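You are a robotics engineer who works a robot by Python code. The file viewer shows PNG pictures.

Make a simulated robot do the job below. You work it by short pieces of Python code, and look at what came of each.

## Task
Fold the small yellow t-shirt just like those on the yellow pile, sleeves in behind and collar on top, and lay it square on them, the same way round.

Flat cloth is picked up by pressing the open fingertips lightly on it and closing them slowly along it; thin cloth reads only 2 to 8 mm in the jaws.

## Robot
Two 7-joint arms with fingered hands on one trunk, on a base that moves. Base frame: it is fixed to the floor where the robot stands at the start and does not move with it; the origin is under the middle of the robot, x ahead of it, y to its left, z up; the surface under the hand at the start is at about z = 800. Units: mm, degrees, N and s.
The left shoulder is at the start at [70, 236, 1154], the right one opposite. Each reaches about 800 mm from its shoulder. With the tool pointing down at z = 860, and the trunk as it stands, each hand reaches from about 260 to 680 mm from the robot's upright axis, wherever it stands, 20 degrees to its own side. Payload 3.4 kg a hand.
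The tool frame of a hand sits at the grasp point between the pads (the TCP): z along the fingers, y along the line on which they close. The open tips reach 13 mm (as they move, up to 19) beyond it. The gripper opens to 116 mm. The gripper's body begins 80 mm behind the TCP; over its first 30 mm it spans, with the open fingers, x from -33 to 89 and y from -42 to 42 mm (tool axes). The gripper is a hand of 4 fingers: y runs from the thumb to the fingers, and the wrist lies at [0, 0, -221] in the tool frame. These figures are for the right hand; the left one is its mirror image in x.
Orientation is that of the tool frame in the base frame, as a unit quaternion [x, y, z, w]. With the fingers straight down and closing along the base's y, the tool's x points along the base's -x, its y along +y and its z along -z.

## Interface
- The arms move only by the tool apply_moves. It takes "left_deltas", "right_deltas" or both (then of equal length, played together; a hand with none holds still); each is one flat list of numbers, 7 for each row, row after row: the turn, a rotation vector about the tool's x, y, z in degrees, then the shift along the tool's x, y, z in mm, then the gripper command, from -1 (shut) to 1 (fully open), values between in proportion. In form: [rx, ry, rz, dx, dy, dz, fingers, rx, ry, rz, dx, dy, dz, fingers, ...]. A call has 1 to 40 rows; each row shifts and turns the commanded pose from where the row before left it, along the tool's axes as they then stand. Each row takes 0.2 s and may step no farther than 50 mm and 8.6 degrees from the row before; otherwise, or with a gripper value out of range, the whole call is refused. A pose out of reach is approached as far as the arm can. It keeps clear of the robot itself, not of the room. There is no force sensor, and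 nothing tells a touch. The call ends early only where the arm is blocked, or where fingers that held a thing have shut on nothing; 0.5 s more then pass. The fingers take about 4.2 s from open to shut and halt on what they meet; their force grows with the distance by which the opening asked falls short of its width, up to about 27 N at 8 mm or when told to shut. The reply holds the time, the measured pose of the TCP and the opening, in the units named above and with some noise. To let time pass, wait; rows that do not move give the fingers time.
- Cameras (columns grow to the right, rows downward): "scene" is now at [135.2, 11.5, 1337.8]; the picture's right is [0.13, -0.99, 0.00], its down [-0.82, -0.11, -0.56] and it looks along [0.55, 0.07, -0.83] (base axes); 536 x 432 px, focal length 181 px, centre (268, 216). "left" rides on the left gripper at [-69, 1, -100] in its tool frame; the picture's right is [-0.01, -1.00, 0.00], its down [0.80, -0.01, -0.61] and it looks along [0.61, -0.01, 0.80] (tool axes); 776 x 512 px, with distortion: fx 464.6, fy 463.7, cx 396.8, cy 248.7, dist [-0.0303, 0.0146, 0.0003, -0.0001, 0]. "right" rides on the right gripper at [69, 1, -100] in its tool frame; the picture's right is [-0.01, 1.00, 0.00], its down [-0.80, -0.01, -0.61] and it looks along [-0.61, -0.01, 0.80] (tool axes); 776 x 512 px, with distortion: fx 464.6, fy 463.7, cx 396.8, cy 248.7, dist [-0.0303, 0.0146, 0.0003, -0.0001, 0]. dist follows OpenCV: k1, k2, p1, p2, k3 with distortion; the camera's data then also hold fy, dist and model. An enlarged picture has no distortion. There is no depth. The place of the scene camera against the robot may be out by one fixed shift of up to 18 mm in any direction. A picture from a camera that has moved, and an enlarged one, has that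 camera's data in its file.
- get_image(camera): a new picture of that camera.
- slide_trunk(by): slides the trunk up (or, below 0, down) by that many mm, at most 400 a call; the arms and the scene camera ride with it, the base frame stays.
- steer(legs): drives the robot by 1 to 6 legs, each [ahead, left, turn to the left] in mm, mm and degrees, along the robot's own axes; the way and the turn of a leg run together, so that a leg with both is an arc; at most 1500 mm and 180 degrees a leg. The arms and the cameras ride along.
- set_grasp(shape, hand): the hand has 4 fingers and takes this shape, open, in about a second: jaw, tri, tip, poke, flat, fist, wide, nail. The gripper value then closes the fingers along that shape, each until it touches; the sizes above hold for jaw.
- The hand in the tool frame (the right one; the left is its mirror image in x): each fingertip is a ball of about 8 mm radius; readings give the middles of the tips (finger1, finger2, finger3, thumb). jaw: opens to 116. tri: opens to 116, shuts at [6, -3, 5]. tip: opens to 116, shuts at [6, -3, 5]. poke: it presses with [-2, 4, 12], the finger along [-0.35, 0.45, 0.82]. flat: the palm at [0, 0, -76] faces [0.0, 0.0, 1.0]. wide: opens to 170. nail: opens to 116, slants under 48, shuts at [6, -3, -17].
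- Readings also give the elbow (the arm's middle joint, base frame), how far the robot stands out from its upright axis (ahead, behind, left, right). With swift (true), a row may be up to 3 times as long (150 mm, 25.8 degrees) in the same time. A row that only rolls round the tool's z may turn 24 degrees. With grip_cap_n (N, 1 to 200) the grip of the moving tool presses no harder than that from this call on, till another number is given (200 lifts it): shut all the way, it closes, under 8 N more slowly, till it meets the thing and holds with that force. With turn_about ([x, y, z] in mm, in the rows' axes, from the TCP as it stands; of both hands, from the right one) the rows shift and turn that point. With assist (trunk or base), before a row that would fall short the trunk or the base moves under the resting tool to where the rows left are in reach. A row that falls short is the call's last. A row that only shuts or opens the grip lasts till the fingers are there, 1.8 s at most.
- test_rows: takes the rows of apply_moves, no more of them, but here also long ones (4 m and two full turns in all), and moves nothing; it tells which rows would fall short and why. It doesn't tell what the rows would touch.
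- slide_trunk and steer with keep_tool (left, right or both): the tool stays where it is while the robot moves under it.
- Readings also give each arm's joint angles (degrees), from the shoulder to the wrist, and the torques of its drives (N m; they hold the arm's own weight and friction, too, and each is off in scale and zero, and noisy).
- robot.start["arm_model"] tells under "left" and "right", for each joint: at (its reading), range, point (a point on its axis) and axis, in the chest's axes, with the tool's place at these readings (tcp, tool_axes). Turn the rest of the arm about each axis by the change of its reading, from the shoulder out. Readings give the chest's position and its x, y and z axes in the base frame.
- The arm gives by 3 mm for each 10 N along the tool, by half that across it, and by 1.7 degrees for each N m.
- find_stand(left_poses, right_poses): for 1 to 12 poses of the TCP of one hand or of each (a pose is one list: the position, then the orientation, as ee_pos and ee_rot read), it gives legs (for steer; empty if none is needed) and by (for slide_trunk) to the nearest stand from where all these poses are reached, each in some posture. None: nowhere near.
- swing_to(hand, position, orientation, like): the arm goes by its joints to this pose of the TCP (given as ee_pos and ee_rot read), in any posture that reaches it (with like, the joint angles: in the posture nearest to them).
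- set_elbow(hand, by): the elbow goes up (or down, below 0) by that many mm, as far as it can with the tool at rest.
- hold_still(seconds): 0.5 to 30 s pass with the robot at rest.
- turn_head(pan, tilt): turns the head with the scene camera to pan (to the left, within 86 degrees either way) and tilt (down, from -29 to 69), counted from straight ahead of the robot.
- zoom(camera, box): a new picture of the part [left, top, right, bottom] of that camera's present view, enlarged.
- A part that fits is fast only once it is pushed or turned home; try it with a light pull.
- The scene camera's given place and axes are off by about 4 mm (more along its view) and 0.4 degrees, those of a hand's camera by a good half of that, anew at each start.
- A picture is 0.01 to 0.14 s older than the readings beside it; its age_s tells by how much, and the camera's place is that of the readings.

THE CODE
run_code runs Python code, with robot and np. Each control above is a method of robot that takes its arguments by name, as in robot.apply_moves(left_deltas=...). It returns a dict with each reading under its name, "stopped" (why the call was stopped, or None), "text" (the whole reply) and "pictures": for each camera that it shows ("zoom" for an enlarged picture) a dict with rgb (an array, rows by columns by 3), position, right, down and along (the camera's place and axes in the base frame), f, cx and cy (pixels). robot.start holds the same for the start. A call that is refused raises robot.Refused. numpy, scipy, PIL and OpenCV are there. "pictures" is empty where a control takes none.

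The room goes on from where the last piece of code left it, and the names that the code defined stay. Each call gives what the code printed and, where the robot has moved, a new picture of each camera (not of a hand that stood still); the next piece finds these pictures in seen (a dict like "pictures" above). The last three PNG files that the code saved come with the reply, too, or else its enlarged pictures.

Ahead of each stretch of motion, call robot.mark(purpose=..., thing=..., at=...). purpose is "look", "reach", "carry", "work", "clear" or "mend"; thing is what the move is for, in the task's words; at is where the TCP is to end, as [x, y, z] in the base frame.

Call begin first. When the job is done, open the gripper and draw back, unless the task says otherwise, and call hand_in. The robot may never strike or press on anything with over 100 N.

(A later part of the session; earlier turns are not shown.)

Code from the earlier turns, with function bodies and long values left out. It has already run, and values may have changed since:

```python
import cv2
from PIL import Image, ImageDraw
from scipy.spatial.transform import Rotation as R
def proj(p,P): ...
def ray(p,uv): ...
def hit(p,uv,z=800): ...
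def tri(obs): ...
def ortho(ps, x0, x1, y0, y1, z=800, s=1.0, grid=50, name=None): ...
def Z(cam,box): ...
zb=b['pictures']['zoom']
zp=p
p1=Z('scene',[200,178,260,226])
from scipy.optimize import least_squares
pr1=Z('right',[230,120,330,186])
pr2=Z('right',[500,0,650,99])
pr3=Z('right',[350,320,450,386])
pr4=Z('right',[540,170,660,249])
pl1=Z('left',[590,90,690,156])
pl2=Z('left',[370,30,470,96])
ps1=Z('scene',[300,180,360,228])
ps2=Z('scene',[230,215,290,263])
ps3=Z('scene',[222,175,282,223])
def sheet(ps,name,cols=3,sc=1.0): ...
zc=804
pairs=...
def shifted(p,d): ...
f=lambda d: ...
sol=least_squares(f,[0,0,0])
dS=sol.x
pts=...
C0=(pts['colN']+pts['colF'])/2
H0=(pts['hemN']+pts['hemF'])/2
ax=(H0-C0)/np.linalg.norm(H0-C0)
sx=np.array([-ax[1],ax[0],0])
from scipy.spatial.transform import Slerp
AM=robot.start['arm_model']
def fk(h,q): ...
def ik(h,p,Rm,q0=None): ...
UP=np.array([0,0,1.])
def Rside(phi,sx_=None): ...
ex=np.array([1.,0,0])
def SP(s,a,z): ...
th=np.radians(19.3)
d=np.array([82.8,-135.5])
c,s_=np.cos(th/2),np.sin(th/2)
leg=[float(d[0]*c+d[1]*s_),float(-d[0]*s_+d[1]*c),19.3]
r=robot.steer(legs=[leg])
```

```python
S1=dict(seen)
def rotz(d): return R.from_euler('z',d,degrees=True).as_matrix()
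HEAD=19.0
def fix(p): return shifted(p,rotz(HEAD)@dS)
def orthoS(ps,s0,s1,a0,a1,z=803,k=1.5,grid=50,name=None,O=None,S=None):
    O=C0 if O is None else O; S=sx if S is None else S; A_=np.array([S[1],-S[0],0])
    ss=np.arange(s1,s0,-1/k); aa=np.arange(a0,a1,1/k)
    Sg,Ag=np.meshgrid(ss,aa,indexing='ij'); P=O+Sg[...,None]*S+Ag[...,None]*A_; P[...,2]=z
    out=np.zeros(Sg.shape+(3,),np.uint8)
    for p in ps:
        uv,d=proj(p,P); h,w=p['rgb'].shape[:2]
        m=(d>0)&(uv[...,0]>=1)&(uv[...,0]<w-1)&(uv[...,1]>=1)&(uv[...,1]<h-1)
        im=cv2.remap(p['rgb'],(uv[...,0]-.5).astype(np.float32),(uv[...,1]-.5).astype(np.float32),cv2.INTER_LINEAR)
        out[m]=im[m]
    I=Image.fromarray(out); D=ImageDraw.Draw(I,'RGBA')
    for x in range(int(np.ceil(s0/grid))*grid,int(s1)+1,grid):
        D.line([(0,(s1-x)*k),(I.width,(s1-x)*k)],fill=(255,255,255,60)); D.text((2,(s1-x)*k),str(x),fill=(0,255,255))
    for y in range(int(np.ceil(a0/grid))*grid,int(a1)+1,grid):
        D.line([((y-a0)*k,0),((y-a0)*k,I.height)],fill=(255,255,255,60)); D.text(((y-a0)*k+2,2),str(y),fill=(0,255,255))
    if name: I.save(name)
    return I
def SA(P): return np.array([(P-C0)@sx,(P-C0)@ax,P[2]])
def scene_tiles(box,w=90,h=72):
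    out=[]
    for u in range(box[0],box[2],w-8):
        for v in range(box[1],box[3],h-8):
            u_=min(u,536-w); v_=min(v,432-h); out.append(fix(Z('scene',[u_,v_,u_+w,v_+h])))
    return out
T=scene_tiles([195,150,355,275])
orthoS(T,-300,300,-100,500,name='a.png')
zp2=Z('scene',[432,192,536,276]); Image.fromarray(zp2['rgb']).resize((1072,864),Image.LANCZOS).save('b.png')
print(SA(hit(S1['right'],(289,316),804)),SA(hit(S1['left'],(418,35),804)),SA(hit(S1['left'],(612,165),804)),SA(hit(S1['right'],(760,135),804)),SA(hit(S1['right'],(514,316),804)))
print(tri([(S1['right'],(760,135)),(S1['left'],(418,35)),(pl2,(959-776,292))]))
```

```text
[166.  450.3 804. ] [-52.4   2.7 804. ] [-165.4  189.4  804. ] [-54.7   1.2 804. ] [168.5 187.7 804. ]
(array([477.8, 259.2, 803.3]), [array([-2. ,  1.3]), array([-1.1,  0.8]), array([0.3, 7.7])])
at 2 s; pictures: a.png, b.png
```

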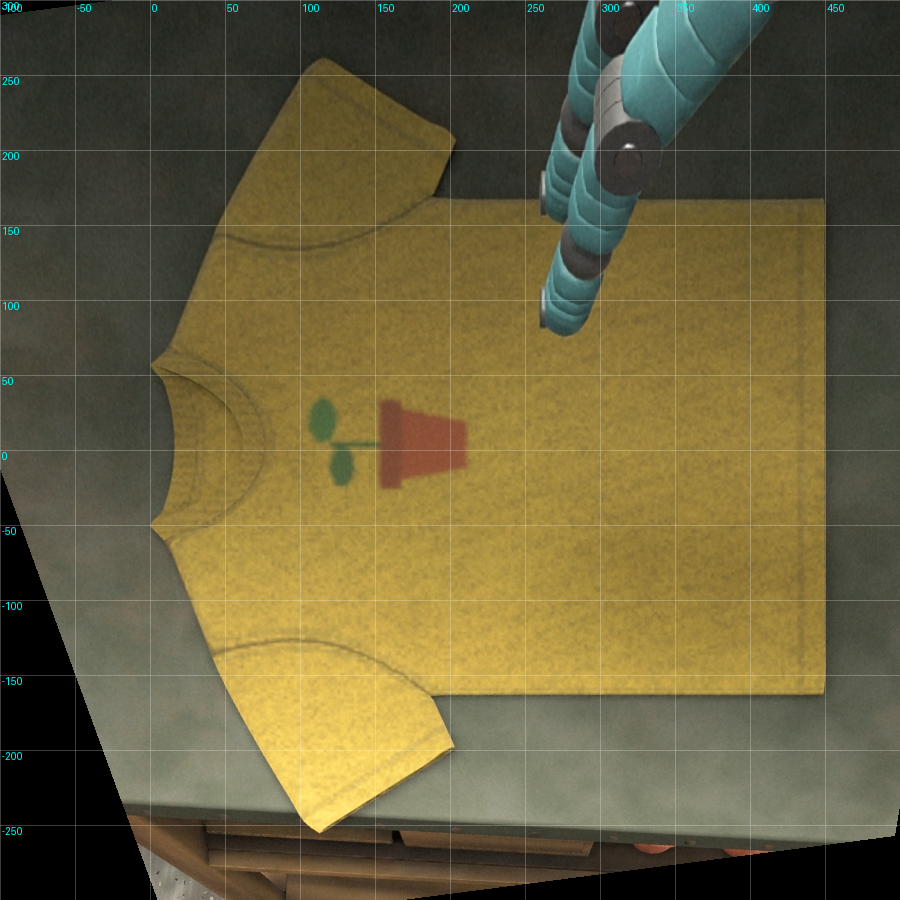

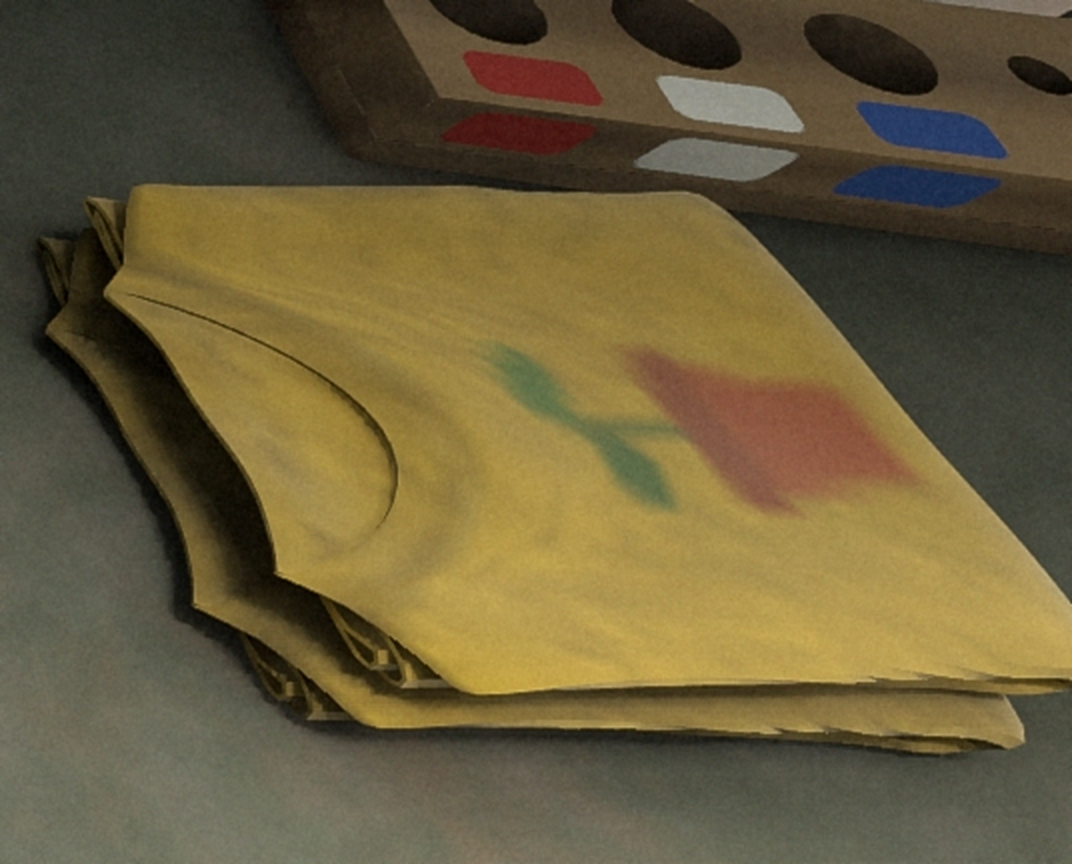

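```python
A1=shifted(zp,dS); A2=fix(zp2)
F={'colF':((117,340),(104,292)),'colN':((360,572),(275,573)),'shN':((560,634),(478,694)),'shF':((110,222),(133,186)),'foldF':((585,108),(705,194)),
'lcolF':((70,398),(47,332)),'lcolN':((290,630),(194,605)),'lshN':((482,697),(372,727)),'lfoldN':((993,548),(1025,738)),'rack':((335,66),(440,97)),'rackb':((268,152),(358,160))}
G={}
for k,(u,v) in F.items():
    X,e=tri([(A1,np.array(u)/2),(A2,np.array(v)/2)]); G[k]=X; print(k,X,SA(X),e)
for z in (825,835,845):
    print(z,{k:SA(hit(A1,np.array(u)/2,z))[:2] for k,(u,v) in F.items() if k[0] not in 'lr'},SA(hit(A1,(525,232),z)))
```

```text
colF [ 773.4 -457.6  823.4] [-12.  776.1 823.4] [array([-1.5, -2.3]), array([0.9, 2.7])]
colN [ 686.9 -503.7  819.7] [-109.   791.   819.7] [array([-1.9, -2. ]), array([1.4, 2.5])]
shN [ 677.8 -561.2  811.1] [-136.6  842.2  811.1] [array([-1.2, -1. ]), array([0.9, 1.5])]
shF [ 808.6 -455.9  839. ] [ 21.7 786.2 839. ] [array([-1.1, -1.9]), array([0.6, 2.2])]
foldF [ 913.8 -644.8  821. ] [ 58.3 999.4 821. ] [array([-1.8, -2.7]), array([1.2, 3.2])]
lcolF [ 772.1 -456.9  799.9] [-13.  775.1 799.9] [array([-1.3, -1.9]), array([0.8, 2.2])]
lcolN [ 686.6 -501.1  793.9] [-108.3  788.4  793.9] [array([-1.5, -1.6]), array([1.1, 2. ])]
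lshN [ 659.5 -540.3  801.8] [-146.9  816.4  801.8] [array([-1.5, -1.3]), array([1.1, 1.8])]
lfoldN [ 755.3 -729.   788.6] [-119.1 1026.2  788.6] [array([-2.7, -1.9]), array([2.5, 2.9])]
rack [ 915.5 -562.5  827.2] [ 87.2 922.3 827.2] [array([-0.9, -1.6]), array([0.5, 1.8])]
rackb [ 931.  -575.3  780.5] [ 97.5 939.5 780.5] [array([-0.4, -0.6]), array([0.2, 0.8])]
825 {'colF': array([-15.5, 773.8]), 'colN': array([-114.1,  784.3]), 'shN': array([-145.7,  823.6]), 'shF': array([ 33.2, 804.1]), 'foldF': array([ 51.7, 991.9])} [-117.8 1010.3  825. ]
835 {'colF': array([-23.9, 761.3]), 'colN': array([-120.6,  771.6]), 'shN': array([-151.7,  810.2]), 'shF': array([ 23.8, 791.1]), 'foldF': array([ 42. , 975.2])} [-124.3  993.2  835. ]
845 {'colF': array([-32.4, 748.8]), 'colN': array([-127.2,  758.9]), 'shN': array([-157.6,  796.7]), 'shF': array([ 14.4, 778. ]), 'foldF': array([ 32.2, 958.5])} [-130.8  976.2  845. ]
at 2 s; pictures: none, as the robot has not moved
```

```python
CMD={}
def sync(r,hs=('left','right'),g=None):
    for h in hs:
        CMD[h]=[np.array(r[h+'_ee_pos'],float),R.from_quat(r[h+'_ee_rot']).as_matrix(),CMD[h][2] if h in CMD else 116.]
sync(r)
def gcmd(w): return float(np.clip(-1+2*w/116,-1,1))
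def rows(h,poses):
    p,M,_=CMD[h]; out=[]
    for P,N,w in poses:
        out+=list(np.degrees(R.from_matrix(M.T@N).as_rotvec()))+list(M.T@(P-p))+[gcmd(w)]; p,M=P,N
    return [float(x) for x in out]
def ease(u): return u*u*(3-2*u)
def line(A,B,n,e=True):
    sl=Slerp([0,1],R.from_matrix([A[1],B[1]])); out=[]
    for i in range(1,n+1):
        u=ease(i/n) if e else i/n
        out.append((A[0]+(B[0]-A[0])*u,sl(u).as_matrix(),A[2]+(B[2]-A[2])*u))
    return out
def show(r):
    print('stopped',r['stopped'],'t',r['clock'])
    for h in ('left','right'):
        P=np.array(r[h+'_ee_pos']); M=R.from_quat(r[h+'_ee_rot']).as_matrix()
        print(h,'SA',SA(P),'err',SA(P)-SA(CMD[h][0]),'rot',np.degrees(R.from_matrix(CMD[h][1].T@M).as_rotvec()),'w',r[h+'_grip_width'])
        print('   tips',r[h+'_fingertips'],'tipz',np.array([(P+M@np.array(t))[2]-8 for t in r[h+'_fingertips']]))
        print('   q',r[h+'_joint angles'],'tau',r[h+'_joint torques'])
def go(L=None,Rr=None,test=False,**kw):
    global r
    a={}
    if L: a['left_deltas']=rows('left',L)
    if Rr: a['right_deltas']=rows('right',Rr)
    if test:
        t=robot.test_rows(**a); print(t['text']); return t
    r=robot.apply_moves(**a,**kw)
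    if L: CMD['left']=list(L[-1])
    if Rr: CMD['right']=list(Rr[-1])
    show(r); return r
aL,aR=68,418
L=line(CMD['left'],(SP(-89,aL,850),Rside(0),50),17); Rr=line(CMD['right'],(SP(-89,aR,850),Rside(0),50),17)
t=go(L,Rr,test=True)
```

```text
every row is in reach
left fingertips at the last pose, as now bent (base frame): [[397.0, 180.0, 845.0], [409.0, 144.0, 845.0], [534.0, 188.0, 846.0], [521.0, 224.0, 846.0]]
right fingertips at the last pose, as now bent (base frame): [[526.0, -186.0, 845.0], [513.0, -150.0, 845.0], [638.0, -107.0, 845.0], [650.0, -142.0, 845.0]]
at 2 s; pictures: scene
```

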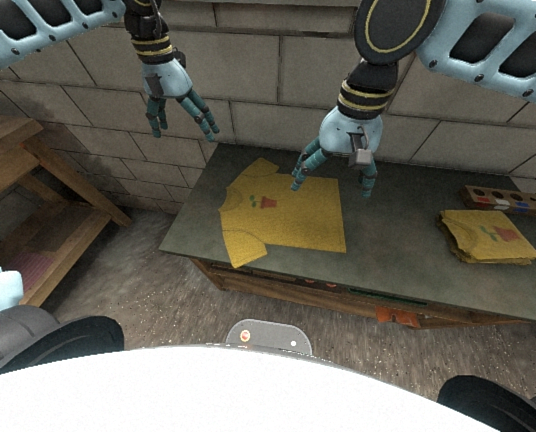

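```python
robot.mark(purpose='reach',thing='small yellow t-shirt, near fold line at shoulder and hem',at=list(SP(-89,aR,820)))
go(L,Rr)
```

```text
stopped None t 7.0
left SA [-89.2  68.8 850. ] err [-0.2  0.8  0. ] rot [-0.1 -0.2  0.1] w 49.0
   tips [[-19.1, 32.1, 5.3], [18.5, 33.3, 4.6], [19.3, -33.3, 5.1], [-18.9, -33.5, 5.3]] tipz [836.8 837.4 836.8 836.7]
   q [108.0, 37.8, -127.0, 102.2, -80.6, 62.6, 57.7] tau [10.14, -1.45, 4.44, -1.02, 0.11, -0.16, 0.06]
right SA [-89.7 418.7 850. ] err [-0.7  0.7  0. ] rot [-0.1 -0.2  0.1] w 49.6
   tips [[18.5, 32.8, 3.3], [-18.8, 33.7, 4.7], [-18.6, -33.1, 3.8], [19.6, -33.0, 5.1]] tipz [838.7 837.4 838.2 836.8]
   q [88.7, 45.1, -102.7, 102.0, 86.4, -76.8, -122.8] tau [11.35, -0.02, 6.13, -0.02, 0.04, -0.22, -0.05]
at 7 s; pictures: scene, right, left
```

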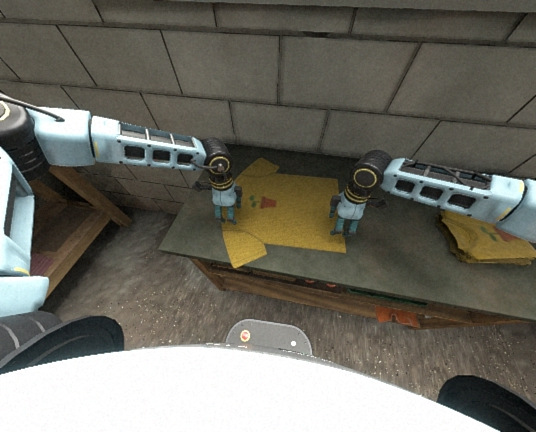

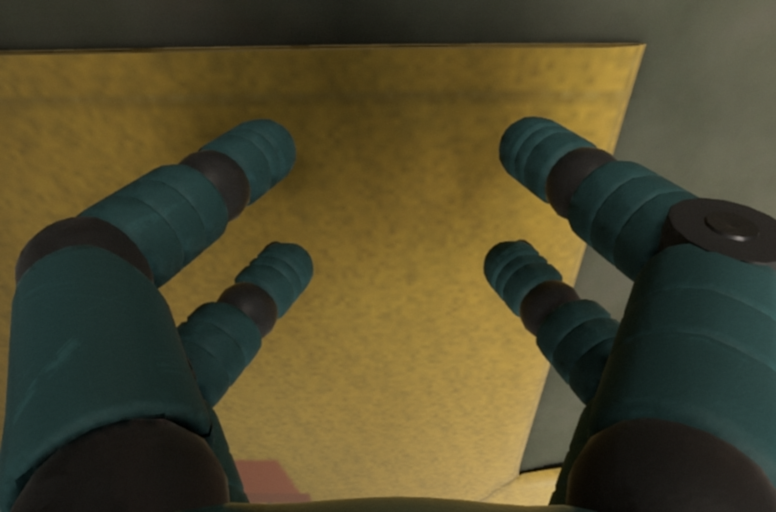

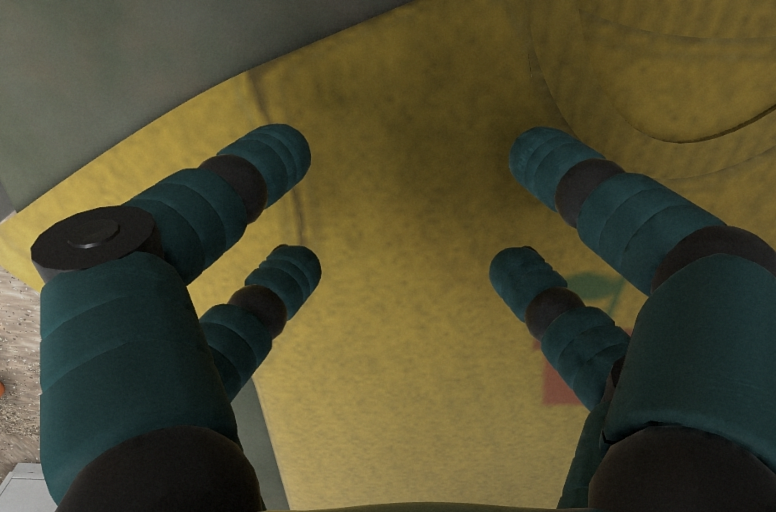

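```python
S2=dict(seen)
for obs in ([(S2['right'],(646,43)),(pr1,(271,279))],[(S2['right'],(520,473)),(pr2,(294,268)),(pl1,(338,266))],[(S2['right'],(520,473)),(S1['left'],(612,165))],[(S2['left'],(247,70)),(S1['left'],(461,137))],[(S2['left'],(247,70)),(S1['right'],(757,33))],[(S2['left'],(544,404)),(S1['right'],(513,206))],[(S2['left'],(544,404)),(S1['right'],(517,176))]):
    X,e=tri(obs); print(SA(X),e)
for z in (800,804): print(SA(hit(S2['right'],(646,43),z)),SA(hit(S2['right'],(0,54),z)),SA(hit(S2['left'],(247,70),z)),SA(hit(S2['left'],(412,0),z)))
q=Z('right',[560,10,690,96]); Image.fromarray(q['rgb']).save('a.png')
```

```text
[-165.2  450.   800.6] [array([-2.3,  2. ]), array([-6.8, -1.5])]
[-167.3  188.   802.6] [array([0.4, 1.7]), array([-12.6,   5. ]), array([-14.7,   2.3])]
[-166.4  190.2  802.5] [array([-0.4, -0.1]), array([-0. ,  0.2])]
[-134.3   42.1  810.2] [array([-4.2,  4.7]), array([-1.3, -1.8])]
[-136.9   42.1  802.6] [array([-5.8, -2.5]), array([-2.2,  2.1])]
[  0.1 213.1 811. ] [array([20.4, 10. ]), array([  0.6, -11.7])]
[-12.6 210.6 805.3] [array([-5.6, -2.3]), array([-0.1,  3.2])]
[-166.   450.4  800. ] [ 33.  449.5 800. ] [-136.    43.7  800. ] [-84.3  23.4 800. ]
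[-163.9  451.4  804. ] [ 29.7 450.5 804. ] [-134.8   42.5  804. ] [-84.4  22.8 804. ]
at 7 s; pictures: a.png
```

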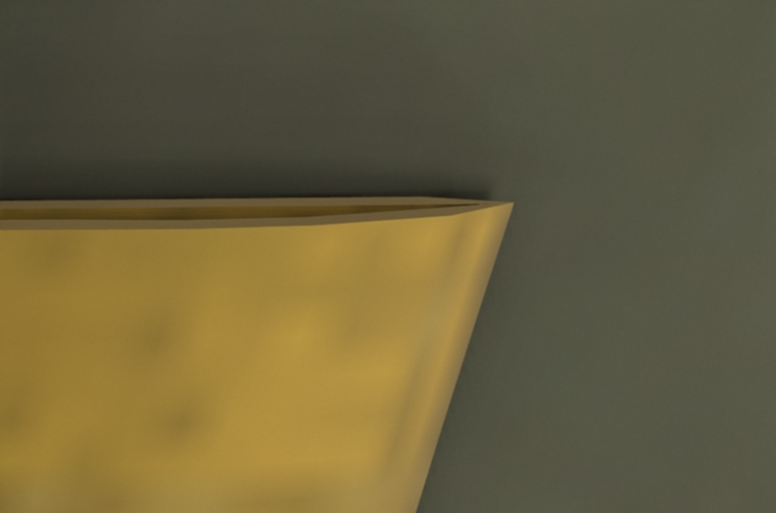

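```python
aR=419
L=line(CMD['left'],(SP(-89,aL,813),Rside(0),50),6); Rr=line(CMD['right'],(SP(-89,aR,813),Rside(0),50),6)
go(L,Rr)
```

```text
stopped None t 8.9
left SA [-89.6  68.8 815.2] err [-0.6  0.8  2.2] rot [ 0.1 -0.2  0.1] w 49.0
   tips [[-19.1, 32.1, 5.3], [18.5, 33.3, 4.6], [19.3, -33.3, 5.1], [-18.9, -33.5, 5.3]] tipz [801.9 802.5 802.1 802. ]
   q [100.3, 38.0, -124.0, 99.8, -86.4, 61.7, 58.7] tau [8.85, -1.53, 3.25, -0.41, 0.16, -0.23, 0.02]
right SA [-90.1 419.4 814.8] err [-1.1  0.4  1.8] rot [-0.1 -0.1  0.1] w 49.8
   tips [[18.5, 32.8, 3.3], [-18.8, 33.7, 4.7], [-18.6, -33.1, 3.8], [19.7, -33.3, 3.3]] tipz [803.5 802.2 803.  803.4]
   q [84.9, 43.8, -104.3, 99.5, 83.2, -73.0, -123.0] tau [10.0, -0.73, 4.68, 0.05, 0.02, -0.16, -0.03]
at 9 s; pictures: scene, right, left
```

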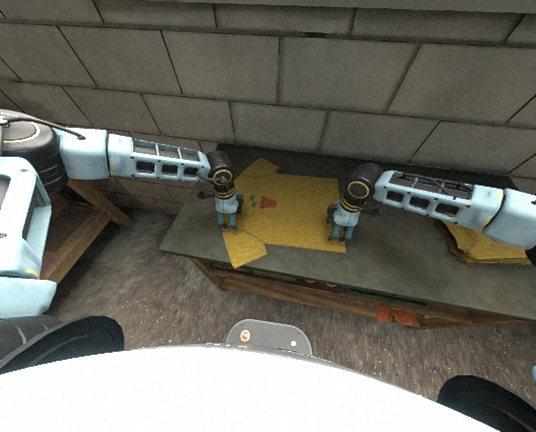

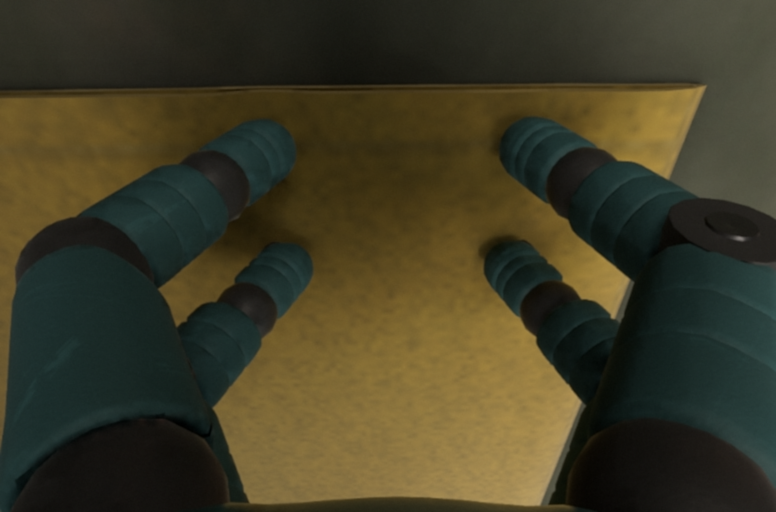

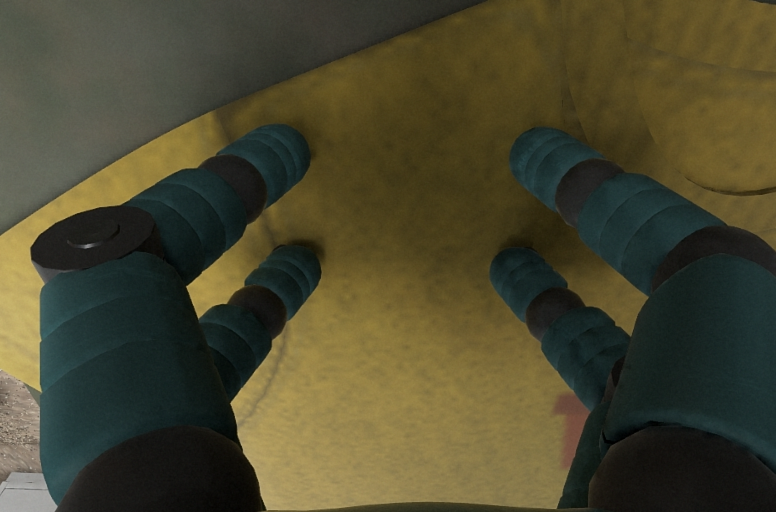

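```python
def closing(h,shift=np.zeros(3),step=4.2):
    p,M,w=CMD[h]; n=int(round(w/step)); out=[(p+shift*(i/n),M,w*(1-i/n)) for i in range(1,n+1)]
    return out+[out[-1]]*2
robot.mark(purpose='work',thing='small yellow t-shirt, pinch the near fold line',at=list(SP(-89,aR,813)))
go(closing('left'),closing('right'))
```

```text
stopped None t 13.7
left SA [-89.5  69.1 814. ] err [-0.5  1.1  1. ] rot [-0.1 -0.2  0.1] w 13.1
   tips [[-19.7, 6.8, 0.6], [19.4, 7.4, 2.2], [19.1, -8.1, 2.2], [-19.5, -11.0, 2.1]] tipz [805.5 803.8 803.7 803.9]
   q [100.3, 37.9, -124.1, 99.8, -86.3, 61.6, 58.7] tau [9.75, -0.98, 4.01, -0.37, 0.14, -0.05, 0.04]
right SA [-89.8 419.6 813.3] err [-0.8  0.6  0.3] rot [-0.1 -0.2  0.1] w 14.2
   tips [[18.1, 6.4, 1.0], [-19.3, 8.2, 2.1], [-19.7, -8.5, 2.0], [18.4, -10.1, 1.8]] tipz [804.3 803.3 803.3 803.4]
   q [84.8, 43.8, -104.3, 99.5, 83.2, -72.9, -123.1] tau [10.69, 0.08, 5.54, 0.34, 0.04, -0.23, -0.03]
at 14 s; pictures: scene, right, left
```

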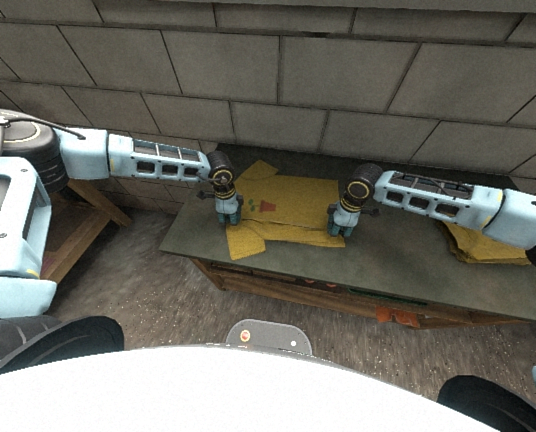

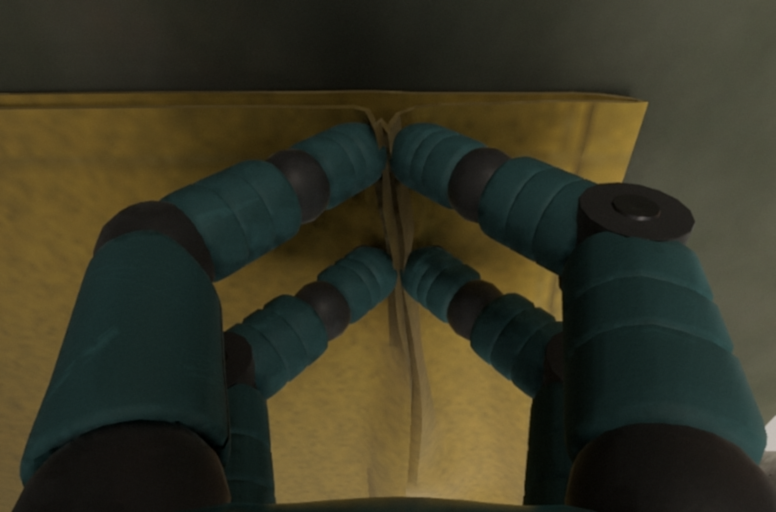

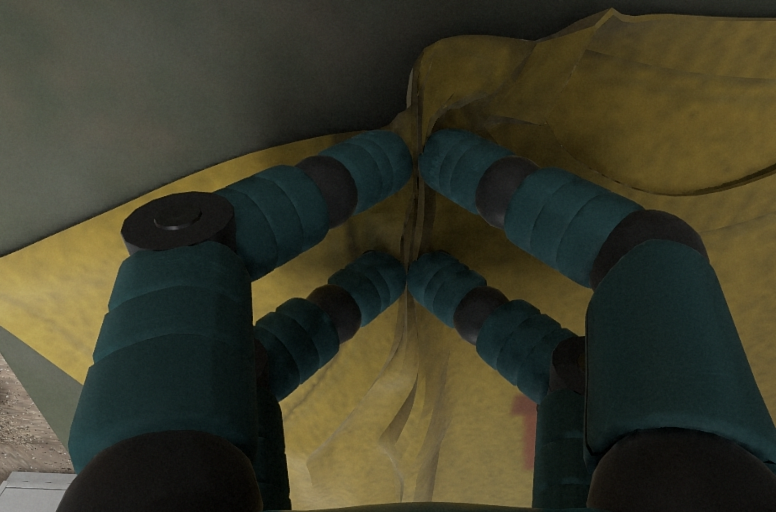

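```python
q1=Z('right',[300,60,480,180]); q2=Z('right',[520,60,700,180]); q3=Z('left',[320,10,560,170]); q4=Z('left',[270,240,570,440])
sheet([q1,q2,q3,q4],'a.png',2)
T=scene_tiles([195,150,355,275]); orthoS(T,-300,300,-100,500,name='b.png')
```

```text
at 14 s; pictures: a.png, b.png
```

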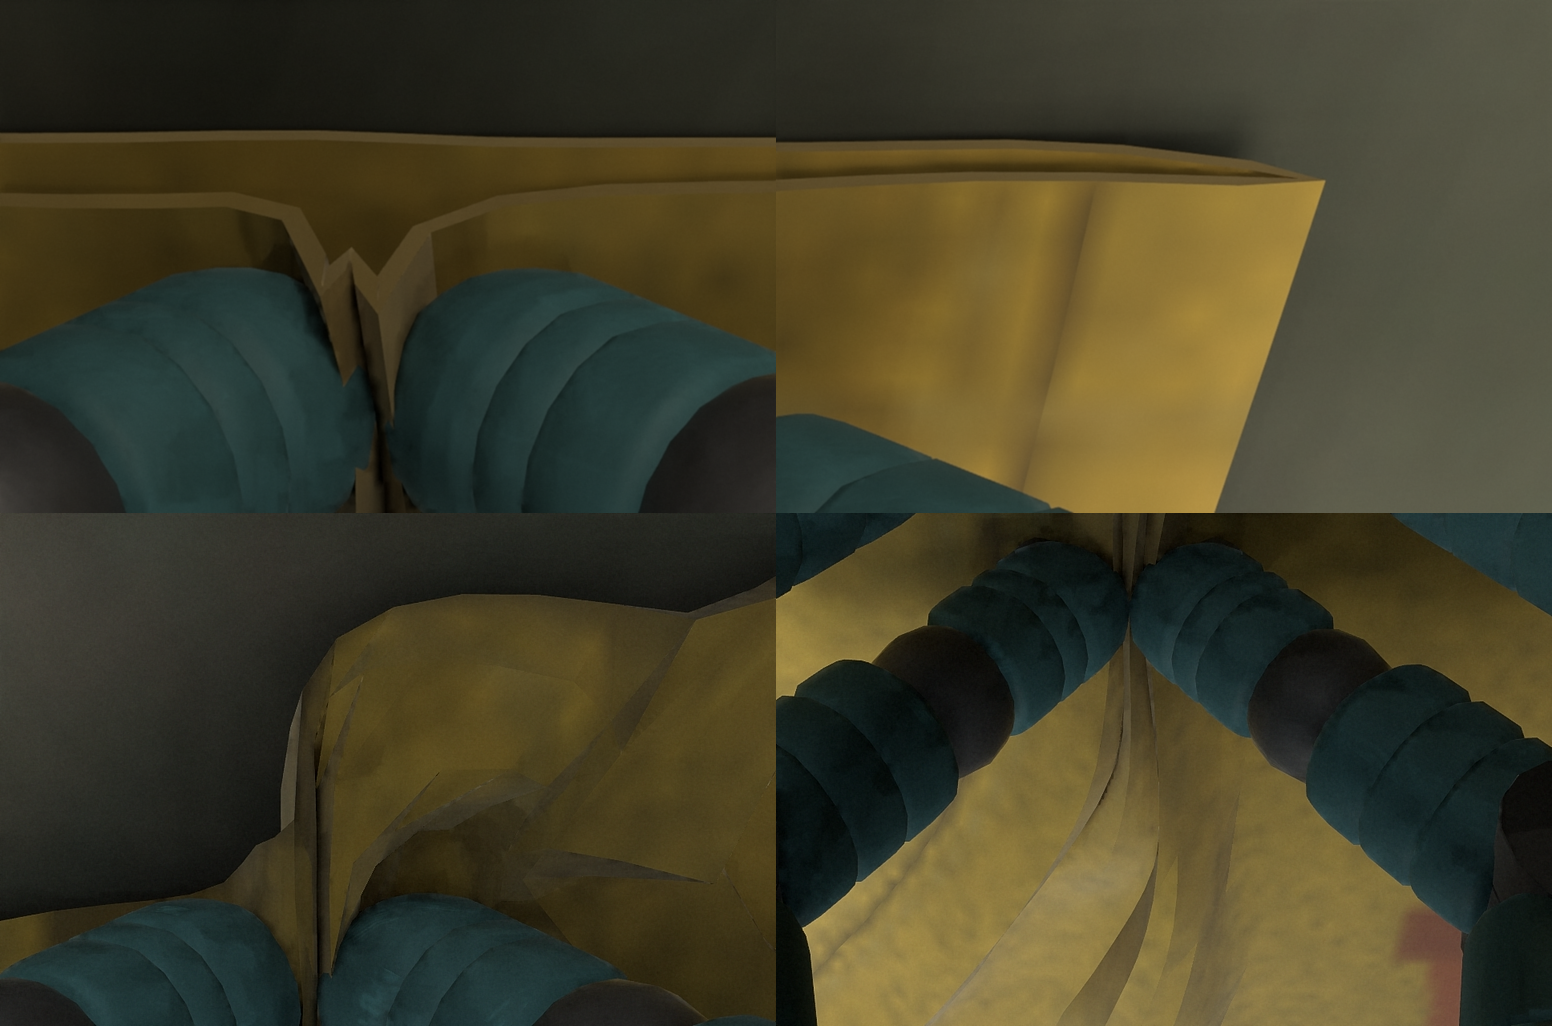

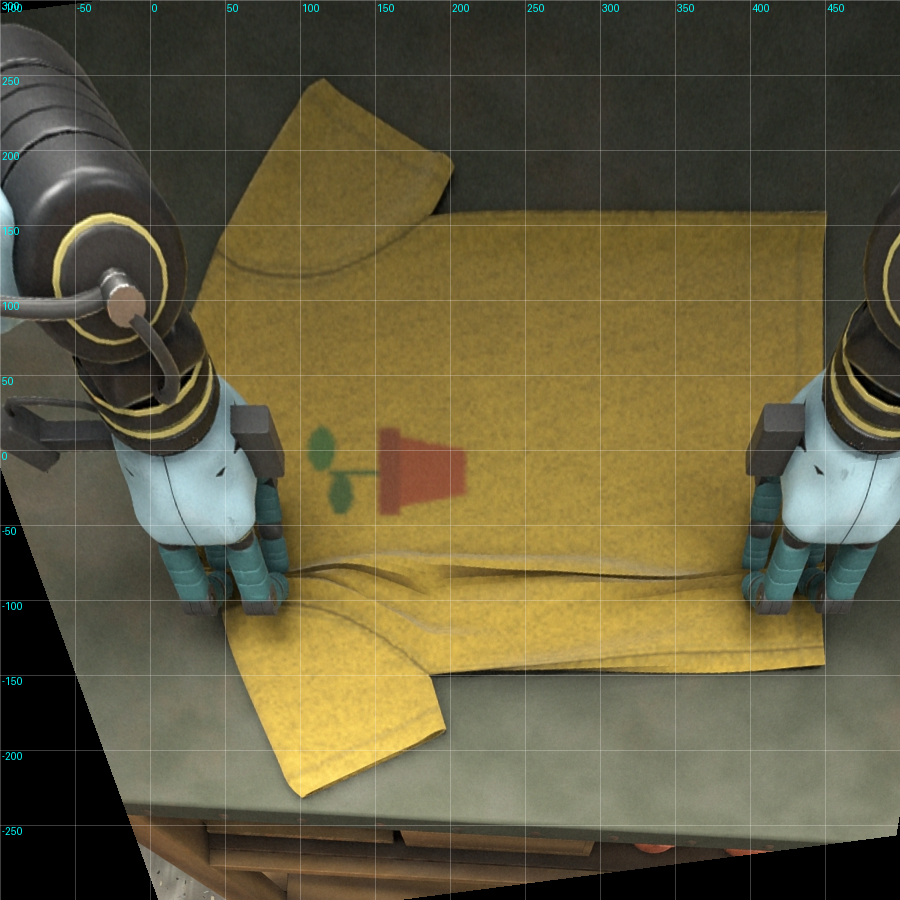

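```python
def Rlen(psi=0,phi=0,S=None):
    # closing along the shirt's length; psi>0: fingers point toward the collar (left); phi>0: fingers point away from the robot
    s=sx if S is None else S; a_=np.array([s[1],-s[0],0])
    M=np.column_stack([-s,-a_,-UP])
    return R.from_rotvec(a_*np.radians(phi)).as_matrix()@R.from_rotvec(s*np.radians(psi)).as_matrix()@M
M=Rlen(10,0); print(M[:,2]@ax, (Rlen(0,10)[:,2])@sx, np.linalg.det(M), (M@np.array([0,-29,5.]))[2],(M@np.array([0,29,5.]))[2])
def spline(keys,n,e=True):
    # smooth path through key poses (pos,R,w,u) ; u rising 0..1
    from scipy.interpolate import PchipInterpolator as PI
    us=np.array([k[3] for k in keys],float); Pp=PI(us,np.array([k[0] for k in keys])); Wp=PI(us,np.array([k[2] for k in keys],float))
    sl=Slerp(np.arange(len(keys)),R.from_matrix([k[1] for k in keys])); ip=PI(us,np.arange(len(keys)))
    out=[]
    for i in range(1,n+1):
        u=ease(i/n) if e else i/n
        out.append((Pp(u),sl(float(np.clip(ip(u),0,len(keys)-1))).as_matrix(),float(Wp(u))))
    return out
p,M,w=CMD['right']
op=[(p,M,w_) for w_ in np.linspace(5,52,10)]+[(p,M,52)]
tr=spline([(p,M,52,0),(p+UP*22,M,52,0.15),(SP(-64,431,842),Rlen(2.5),42,0.88),(SP(-64,431,830),Rlen(2.5),42,1)],17,e=False)
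print(np.abs(np.array(rows('right',op+tr)).reshape(-1,7)).max(0))
robot.mark(purpose='mend',thing='small yellow t-shirt, grip the hem anew through both layers',at=list(SP(-64,431,813)))
go(None,op+tr)
```

```text
-0.17364817766693036 0.17364817766693036 1.0000000000000002 -9.959835917402021 0.1117583872799397
[ 0.3  0.3 12.9  1.2  3.2 10.9  0.9]
stopped None t 20.5
left SA [-89.6  69.2 814. ] err [-0.6  1.2  1. ] rot [-0.1 -0.2  0.1] w 13.1
   tips [[-19.7, 6.8, 0.6], [19.4, 7.4, 2.2], [19.1, -8.1, 2.2], [-19.5, -11.0, 2.1]] tipz [805.5 803.8 803.7 803.9]
   q [100.4, 38.0, -124.0, 99.9, -86.2, 61.7, 58.7] tau [9.9, -0.62, 4.24, -0.45, 0.13, -0.14, 0.03]
right SA [-64.9 432.2 830.5] err [-0.9  1.2  0.5] rot [-0.2 -0.1  0.1] w 43.0
   tips [[19.3, 29.4, 5.2], [-19.0, 28.8, 4.9], [-18.7, -29.2, 3.7], [18.0, -29.5, 3.1]] tipz [818.6 819.  817.5 818. ]
   q [85.0, 45.0, -101.1, 94.9, 86.7, -73.6, -39.6] tau [11.01, 0.4, 5.77, 0.58, 0.03, -0.03, -0.06]
at 20 s; pictures: scene, right
```

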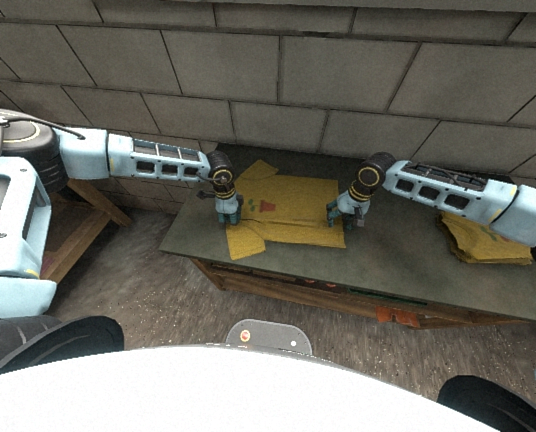

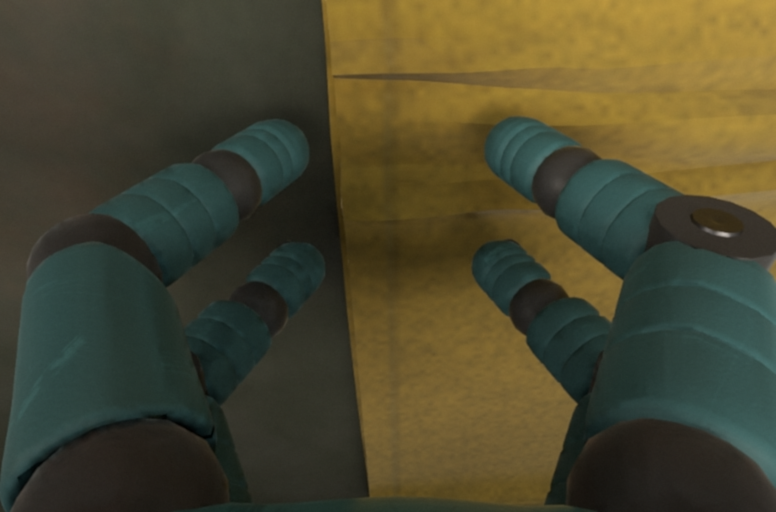

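```python
print([SA(hit(seen['right'],uv,802)) for uv in ((322,5),(336,180),(352,320),(369,495))])
robot.mark(purpose='work',thing='small yellow t-shirt, pinch both layers of the hem at the near fold line',at=list(SP(-64,410,812)))
dn=line(CMD['right'],(SP(-64,431,811.5),Rlen(2.5),42),4)
go(None,dn)
go(None,closing('right',shift=-ax*21))
q1=Z('right',[290,60,530,220]); q2=Z('right',[290,200,530,360]); sheet([q1,q2],'a.png',2)
```

```text
[array([-112.4,  447.5,  802. ]), array([-63.2, 448.4, 802. ]), array([ -1. , 447.7, 802. ]), array([146.6, 448.1, 802. ])]
stopped None t 21.5
left SA [-89.9  69.  814.3] err [-0.9  1.   1.3] rot [ 0.  -0.2  0.1] w 13.1
   tips [[-19.7, 6.8, 0.6], [19.4, 7.4, 2.2], [19.1, -8.1, 2.2], [-19.5, -11.0, 2.1]] tipz [805.8 804.  804.1 804.3]
   q [100.3, 38.0, -124.0, 99.8, -86.3, 61.7, 58.7] tau [9.41, -1.43, 4.12, -0.62, 0.14, -0.1, 0.01]
right SA [-65.1 432.1 814.4] err [-1.1  1.1  2.9] rot [-0.2 -0.1  0. ] w 43.2
   tips [[19.3, 29.4, 5.2], [-19.0, 28.8, 4.9], [-18.7, -29.2, 3.7], [18.0, -29.5, 3.1]] tipz [802.5 802.9 801.4 801.9]
   q [83.2, 44.2, -101.5, 93.5, 85.4, -72.0, -39.9] tau [8.34, -0.74, 4.07, 0.5, 0.21, 0.01, -0.04]
stopped None t 24.0
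left SA [-89.6  69.2 814. ] err [-0.6  1.2  1. ] rot [-0.1 -0.2  0.1] w 13.1
   tips [[-19.7, 6.8, 0.6], [19.4, 7.4, 2.2], [19.1, -8.1, 2.2], [-19.5, -11.0, 2.1]] tipz [805.5 803.8 803.7 803.9]
   q [100.3, 38.0, -124.0, 99.8, -86.2, 61.7, 58.7] tau [10.26, -0.91, 4.26, -0.3, 0.1, -0.14, 0.03]
right SA [-65.  411.6 812.5] err [-1.   1.6  1. ] rot [-0.  -0.1  0.1] w 11.5
   tips [[19.0, 1.5, 0.4], [-18.6, 7.2, 1.8], [-18.8, -7.4, 1.5], [17.5, -8.2, 0.9]] tipz [804.1 803.  802.7 803.2]
   q [82.6, 41.2, -101.1, 92.9, 84.8, -72.2, -37.3] tau [10.39, -1.22, 5.41, 0.79, 0.31, 0.06, -0.04]
at 24 s; pictures: scene, right, a.png
```

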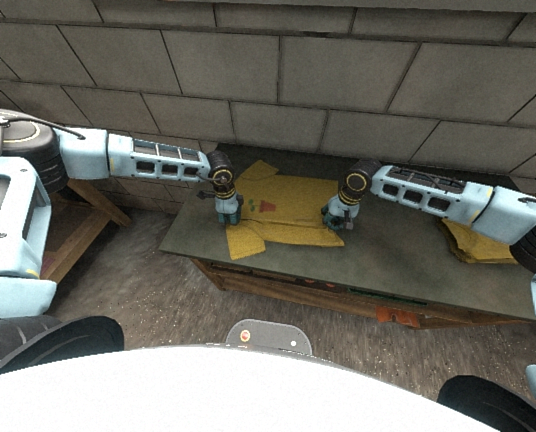

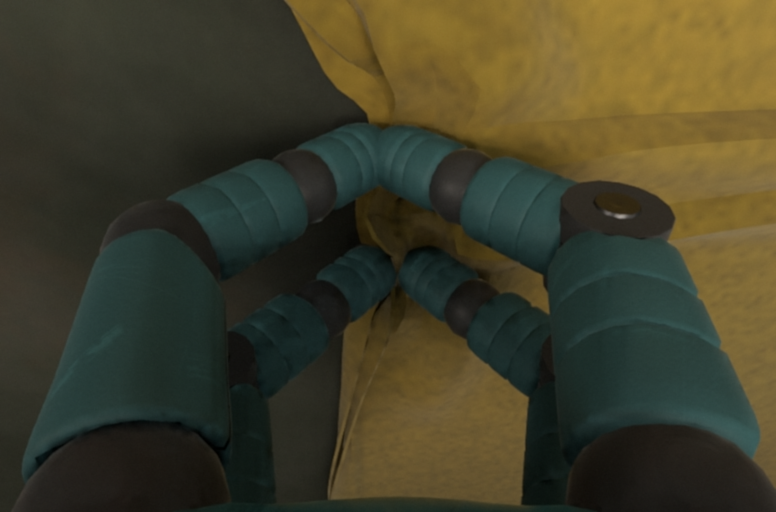

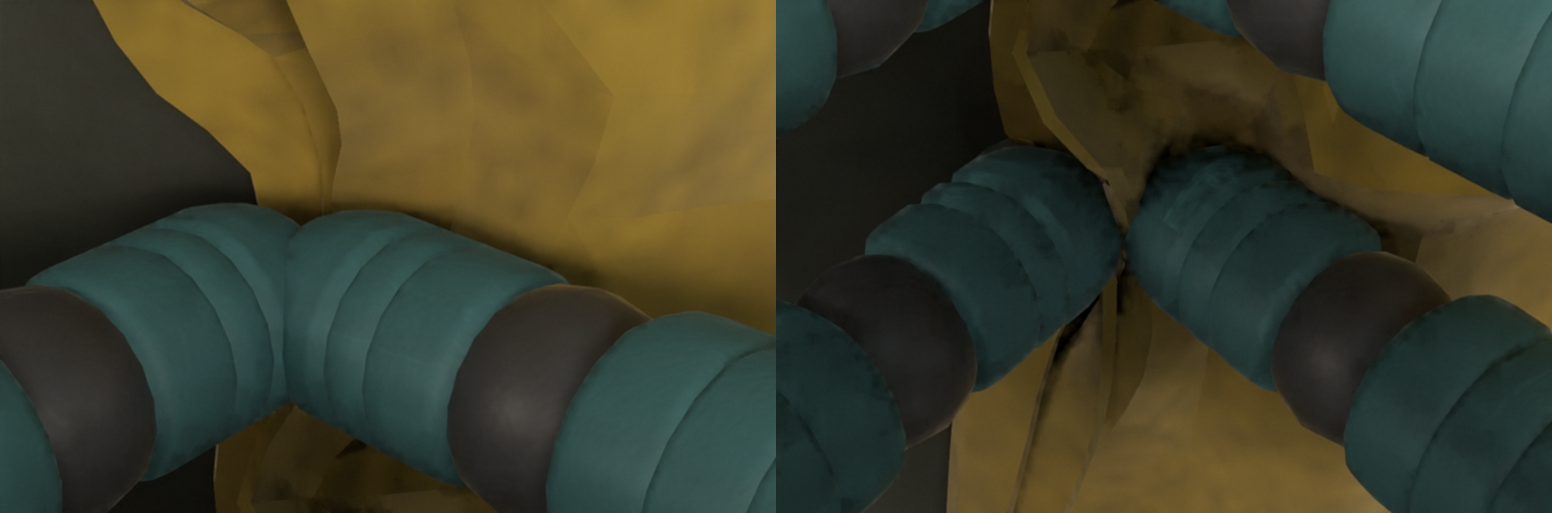

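```python
pr=robot.get_image(camera='right')['pictures']['right']
orthoS([pr],-130,60,340,480,z=803,k=5,grid=10,name='a.png')
T=scene_tiles([195,150,355,275]); orthoS(T,-300,300,-100,500,name='b.png')
q=Z('scene',[300,205,360,253]); Image.fromarray(q['rgb']).resize((1072,864),Image.LANCZOS).save('c.png')
```

```text
at 24 s; pictures: a.png, b.png, c.png
```

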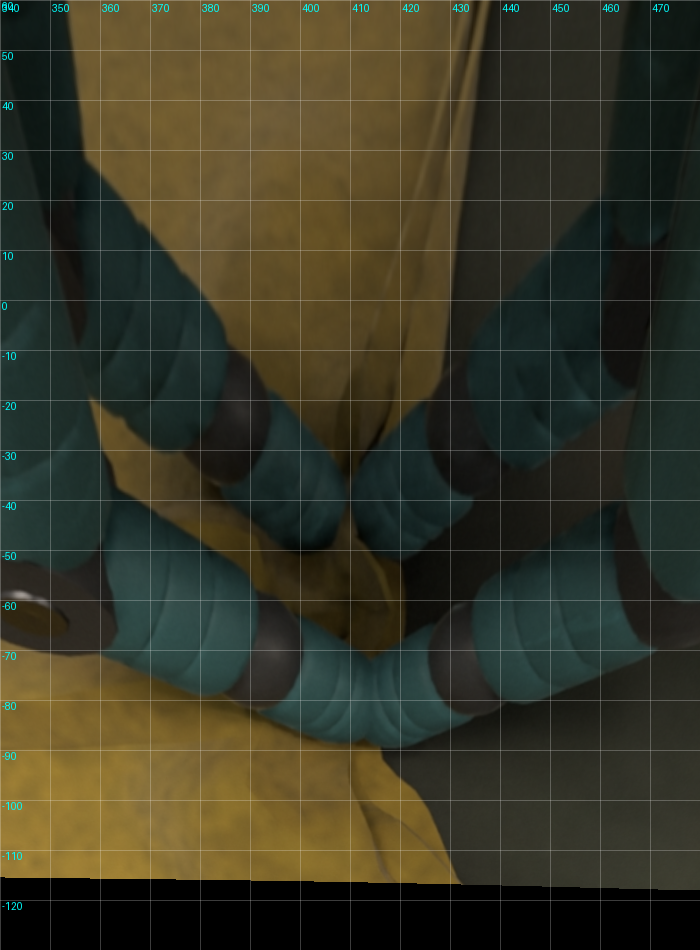

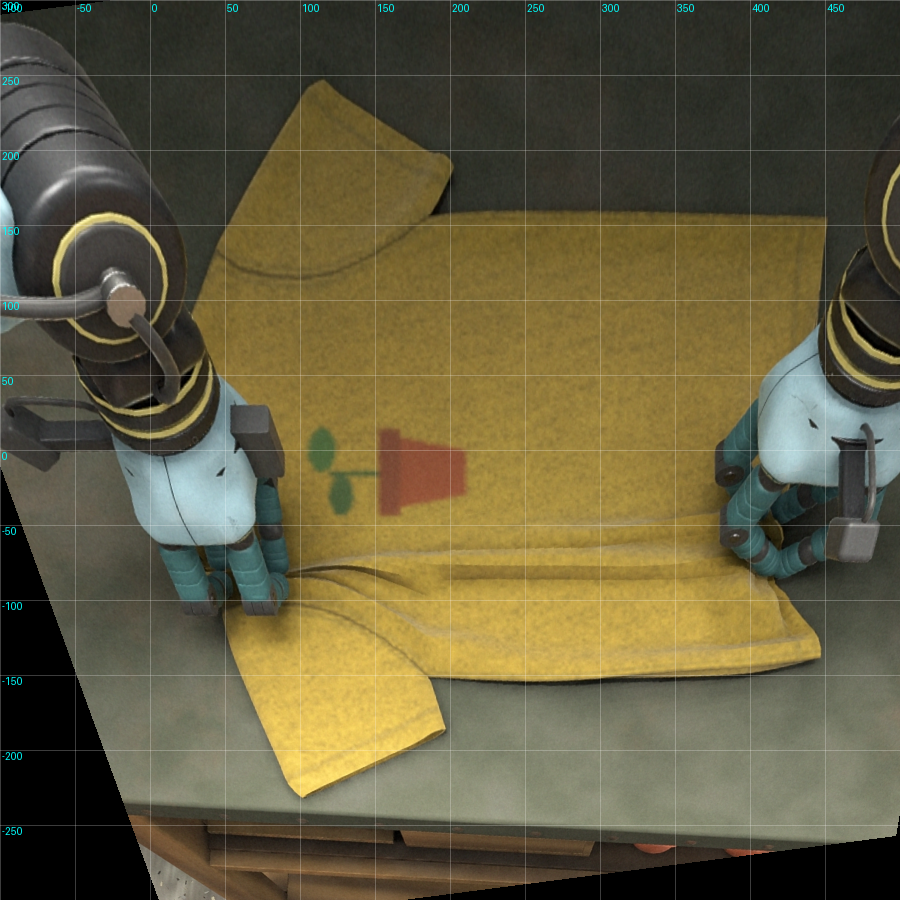

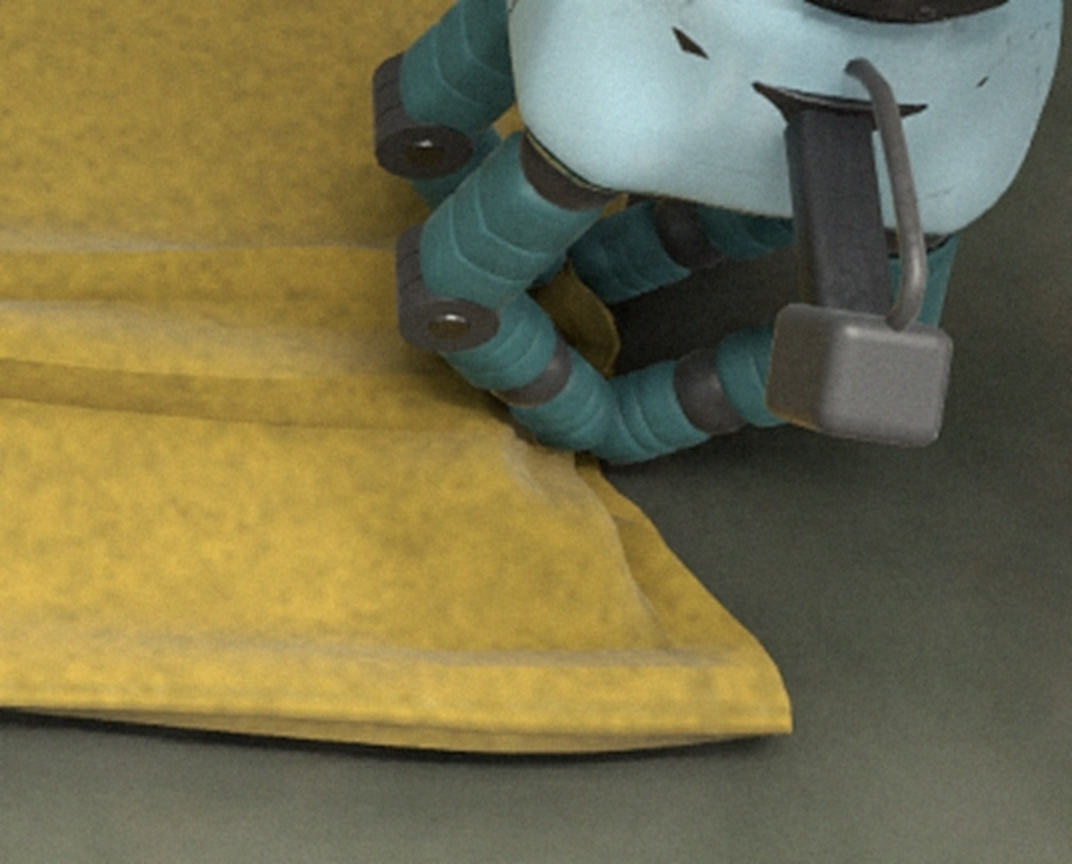

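```python
robot.mark(purpose='mend',thing='small yellow t-shirt, straighten the hem and grip it anew',at=list(SP(-64,431,824)))
p,M,w=CMD['right']
pull=spline([(p,M,0,0),(SP(-64,422,819),Rlen(1.5),0,.45),(SP(-64,444,819),Rlen(1),0,1)],6)
go(None,pull)
q=seen if False else None
pr=r['pictures']['right']; Image.fromarray(pr['rgb']).save('a.png')
```

```text
stopped stopped in row 6 (right hand): the held thing left the tool; the commanded pose is now the measured one t 25.7
left SA [-89.6  69.2 814.1] err [-0.6  1.2  1.1] rot [-0.1 -0.2  0.1] w 13.1
   tips [[-19.7, 6.8, 0.6], [19.4, 7.4, 2.2], [19.1, -8.1, 2.2], [-19.5, -11.0, 2.1]] tipz [805.6 803.9 803.8 804. ]
   q [100.3, 38.0, -124.0, 99.8, -86.3, 61.7, 58.7] tau [9.99, -1.21, 4.29, -0.6, 0.08, -0.14, 0.04]
right SA [-65.3 444.4 819.4] err [-1.3  0.4  0.4] rot [-0.2 -0.2  0. ] w 0.0
   tips [[19.0, 3.6, 5.5], [-19.1, 14.0, 5.3], [-19.9, -13.2, 4.3], [17.7, -8.1, 6.6]] tipz [805.9 806.5 806.9 804.6]
   q [84.7, 45.5, -102.6, 94.5, 85.3, -72.8, -40.2] tau [10.64, 0.18, 5.95, 0.02, -0.03, -0.13, -0.05]
Traceback (most recent call last):
  File "code20", line 7, in <module>
    pr=r['pictures']['right']; Image.fromarray(pr['rgb']).save('a.png')
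       ~~~~~~~~~~~~~^^^^^^^^^
KeyError: 'right'
at 26 s; pictures: scene, right
```

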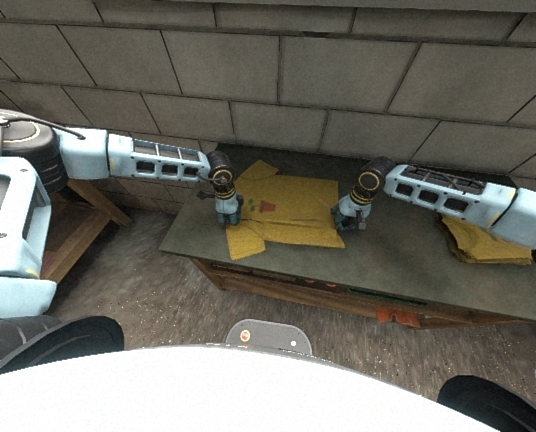

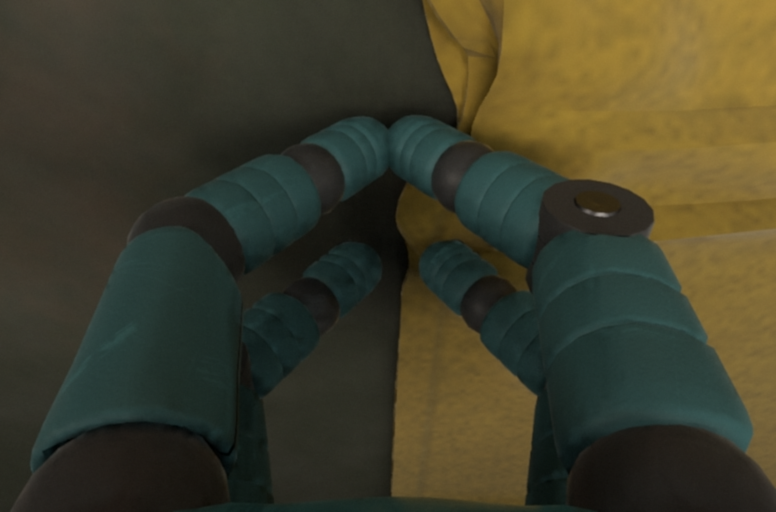

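```python
sync(r,('right',)); CMD['right'][2]=0
pr=seen['right']
orthoS([pr],-130,60,340,480,z=803,k=5,grid=10,name='a.png')
q=Z('scene',[300,205,360,253]); Image.fromarray(q['rgb']).resize((1072,864),Image.LANCZOS).save('c.png')
q=Z('right',[370,0,670,200]); Image.fromarray(q['rgb']).save('b.png')
```

```text
at 26 s; pictures: a.png, c.png, b.png
```

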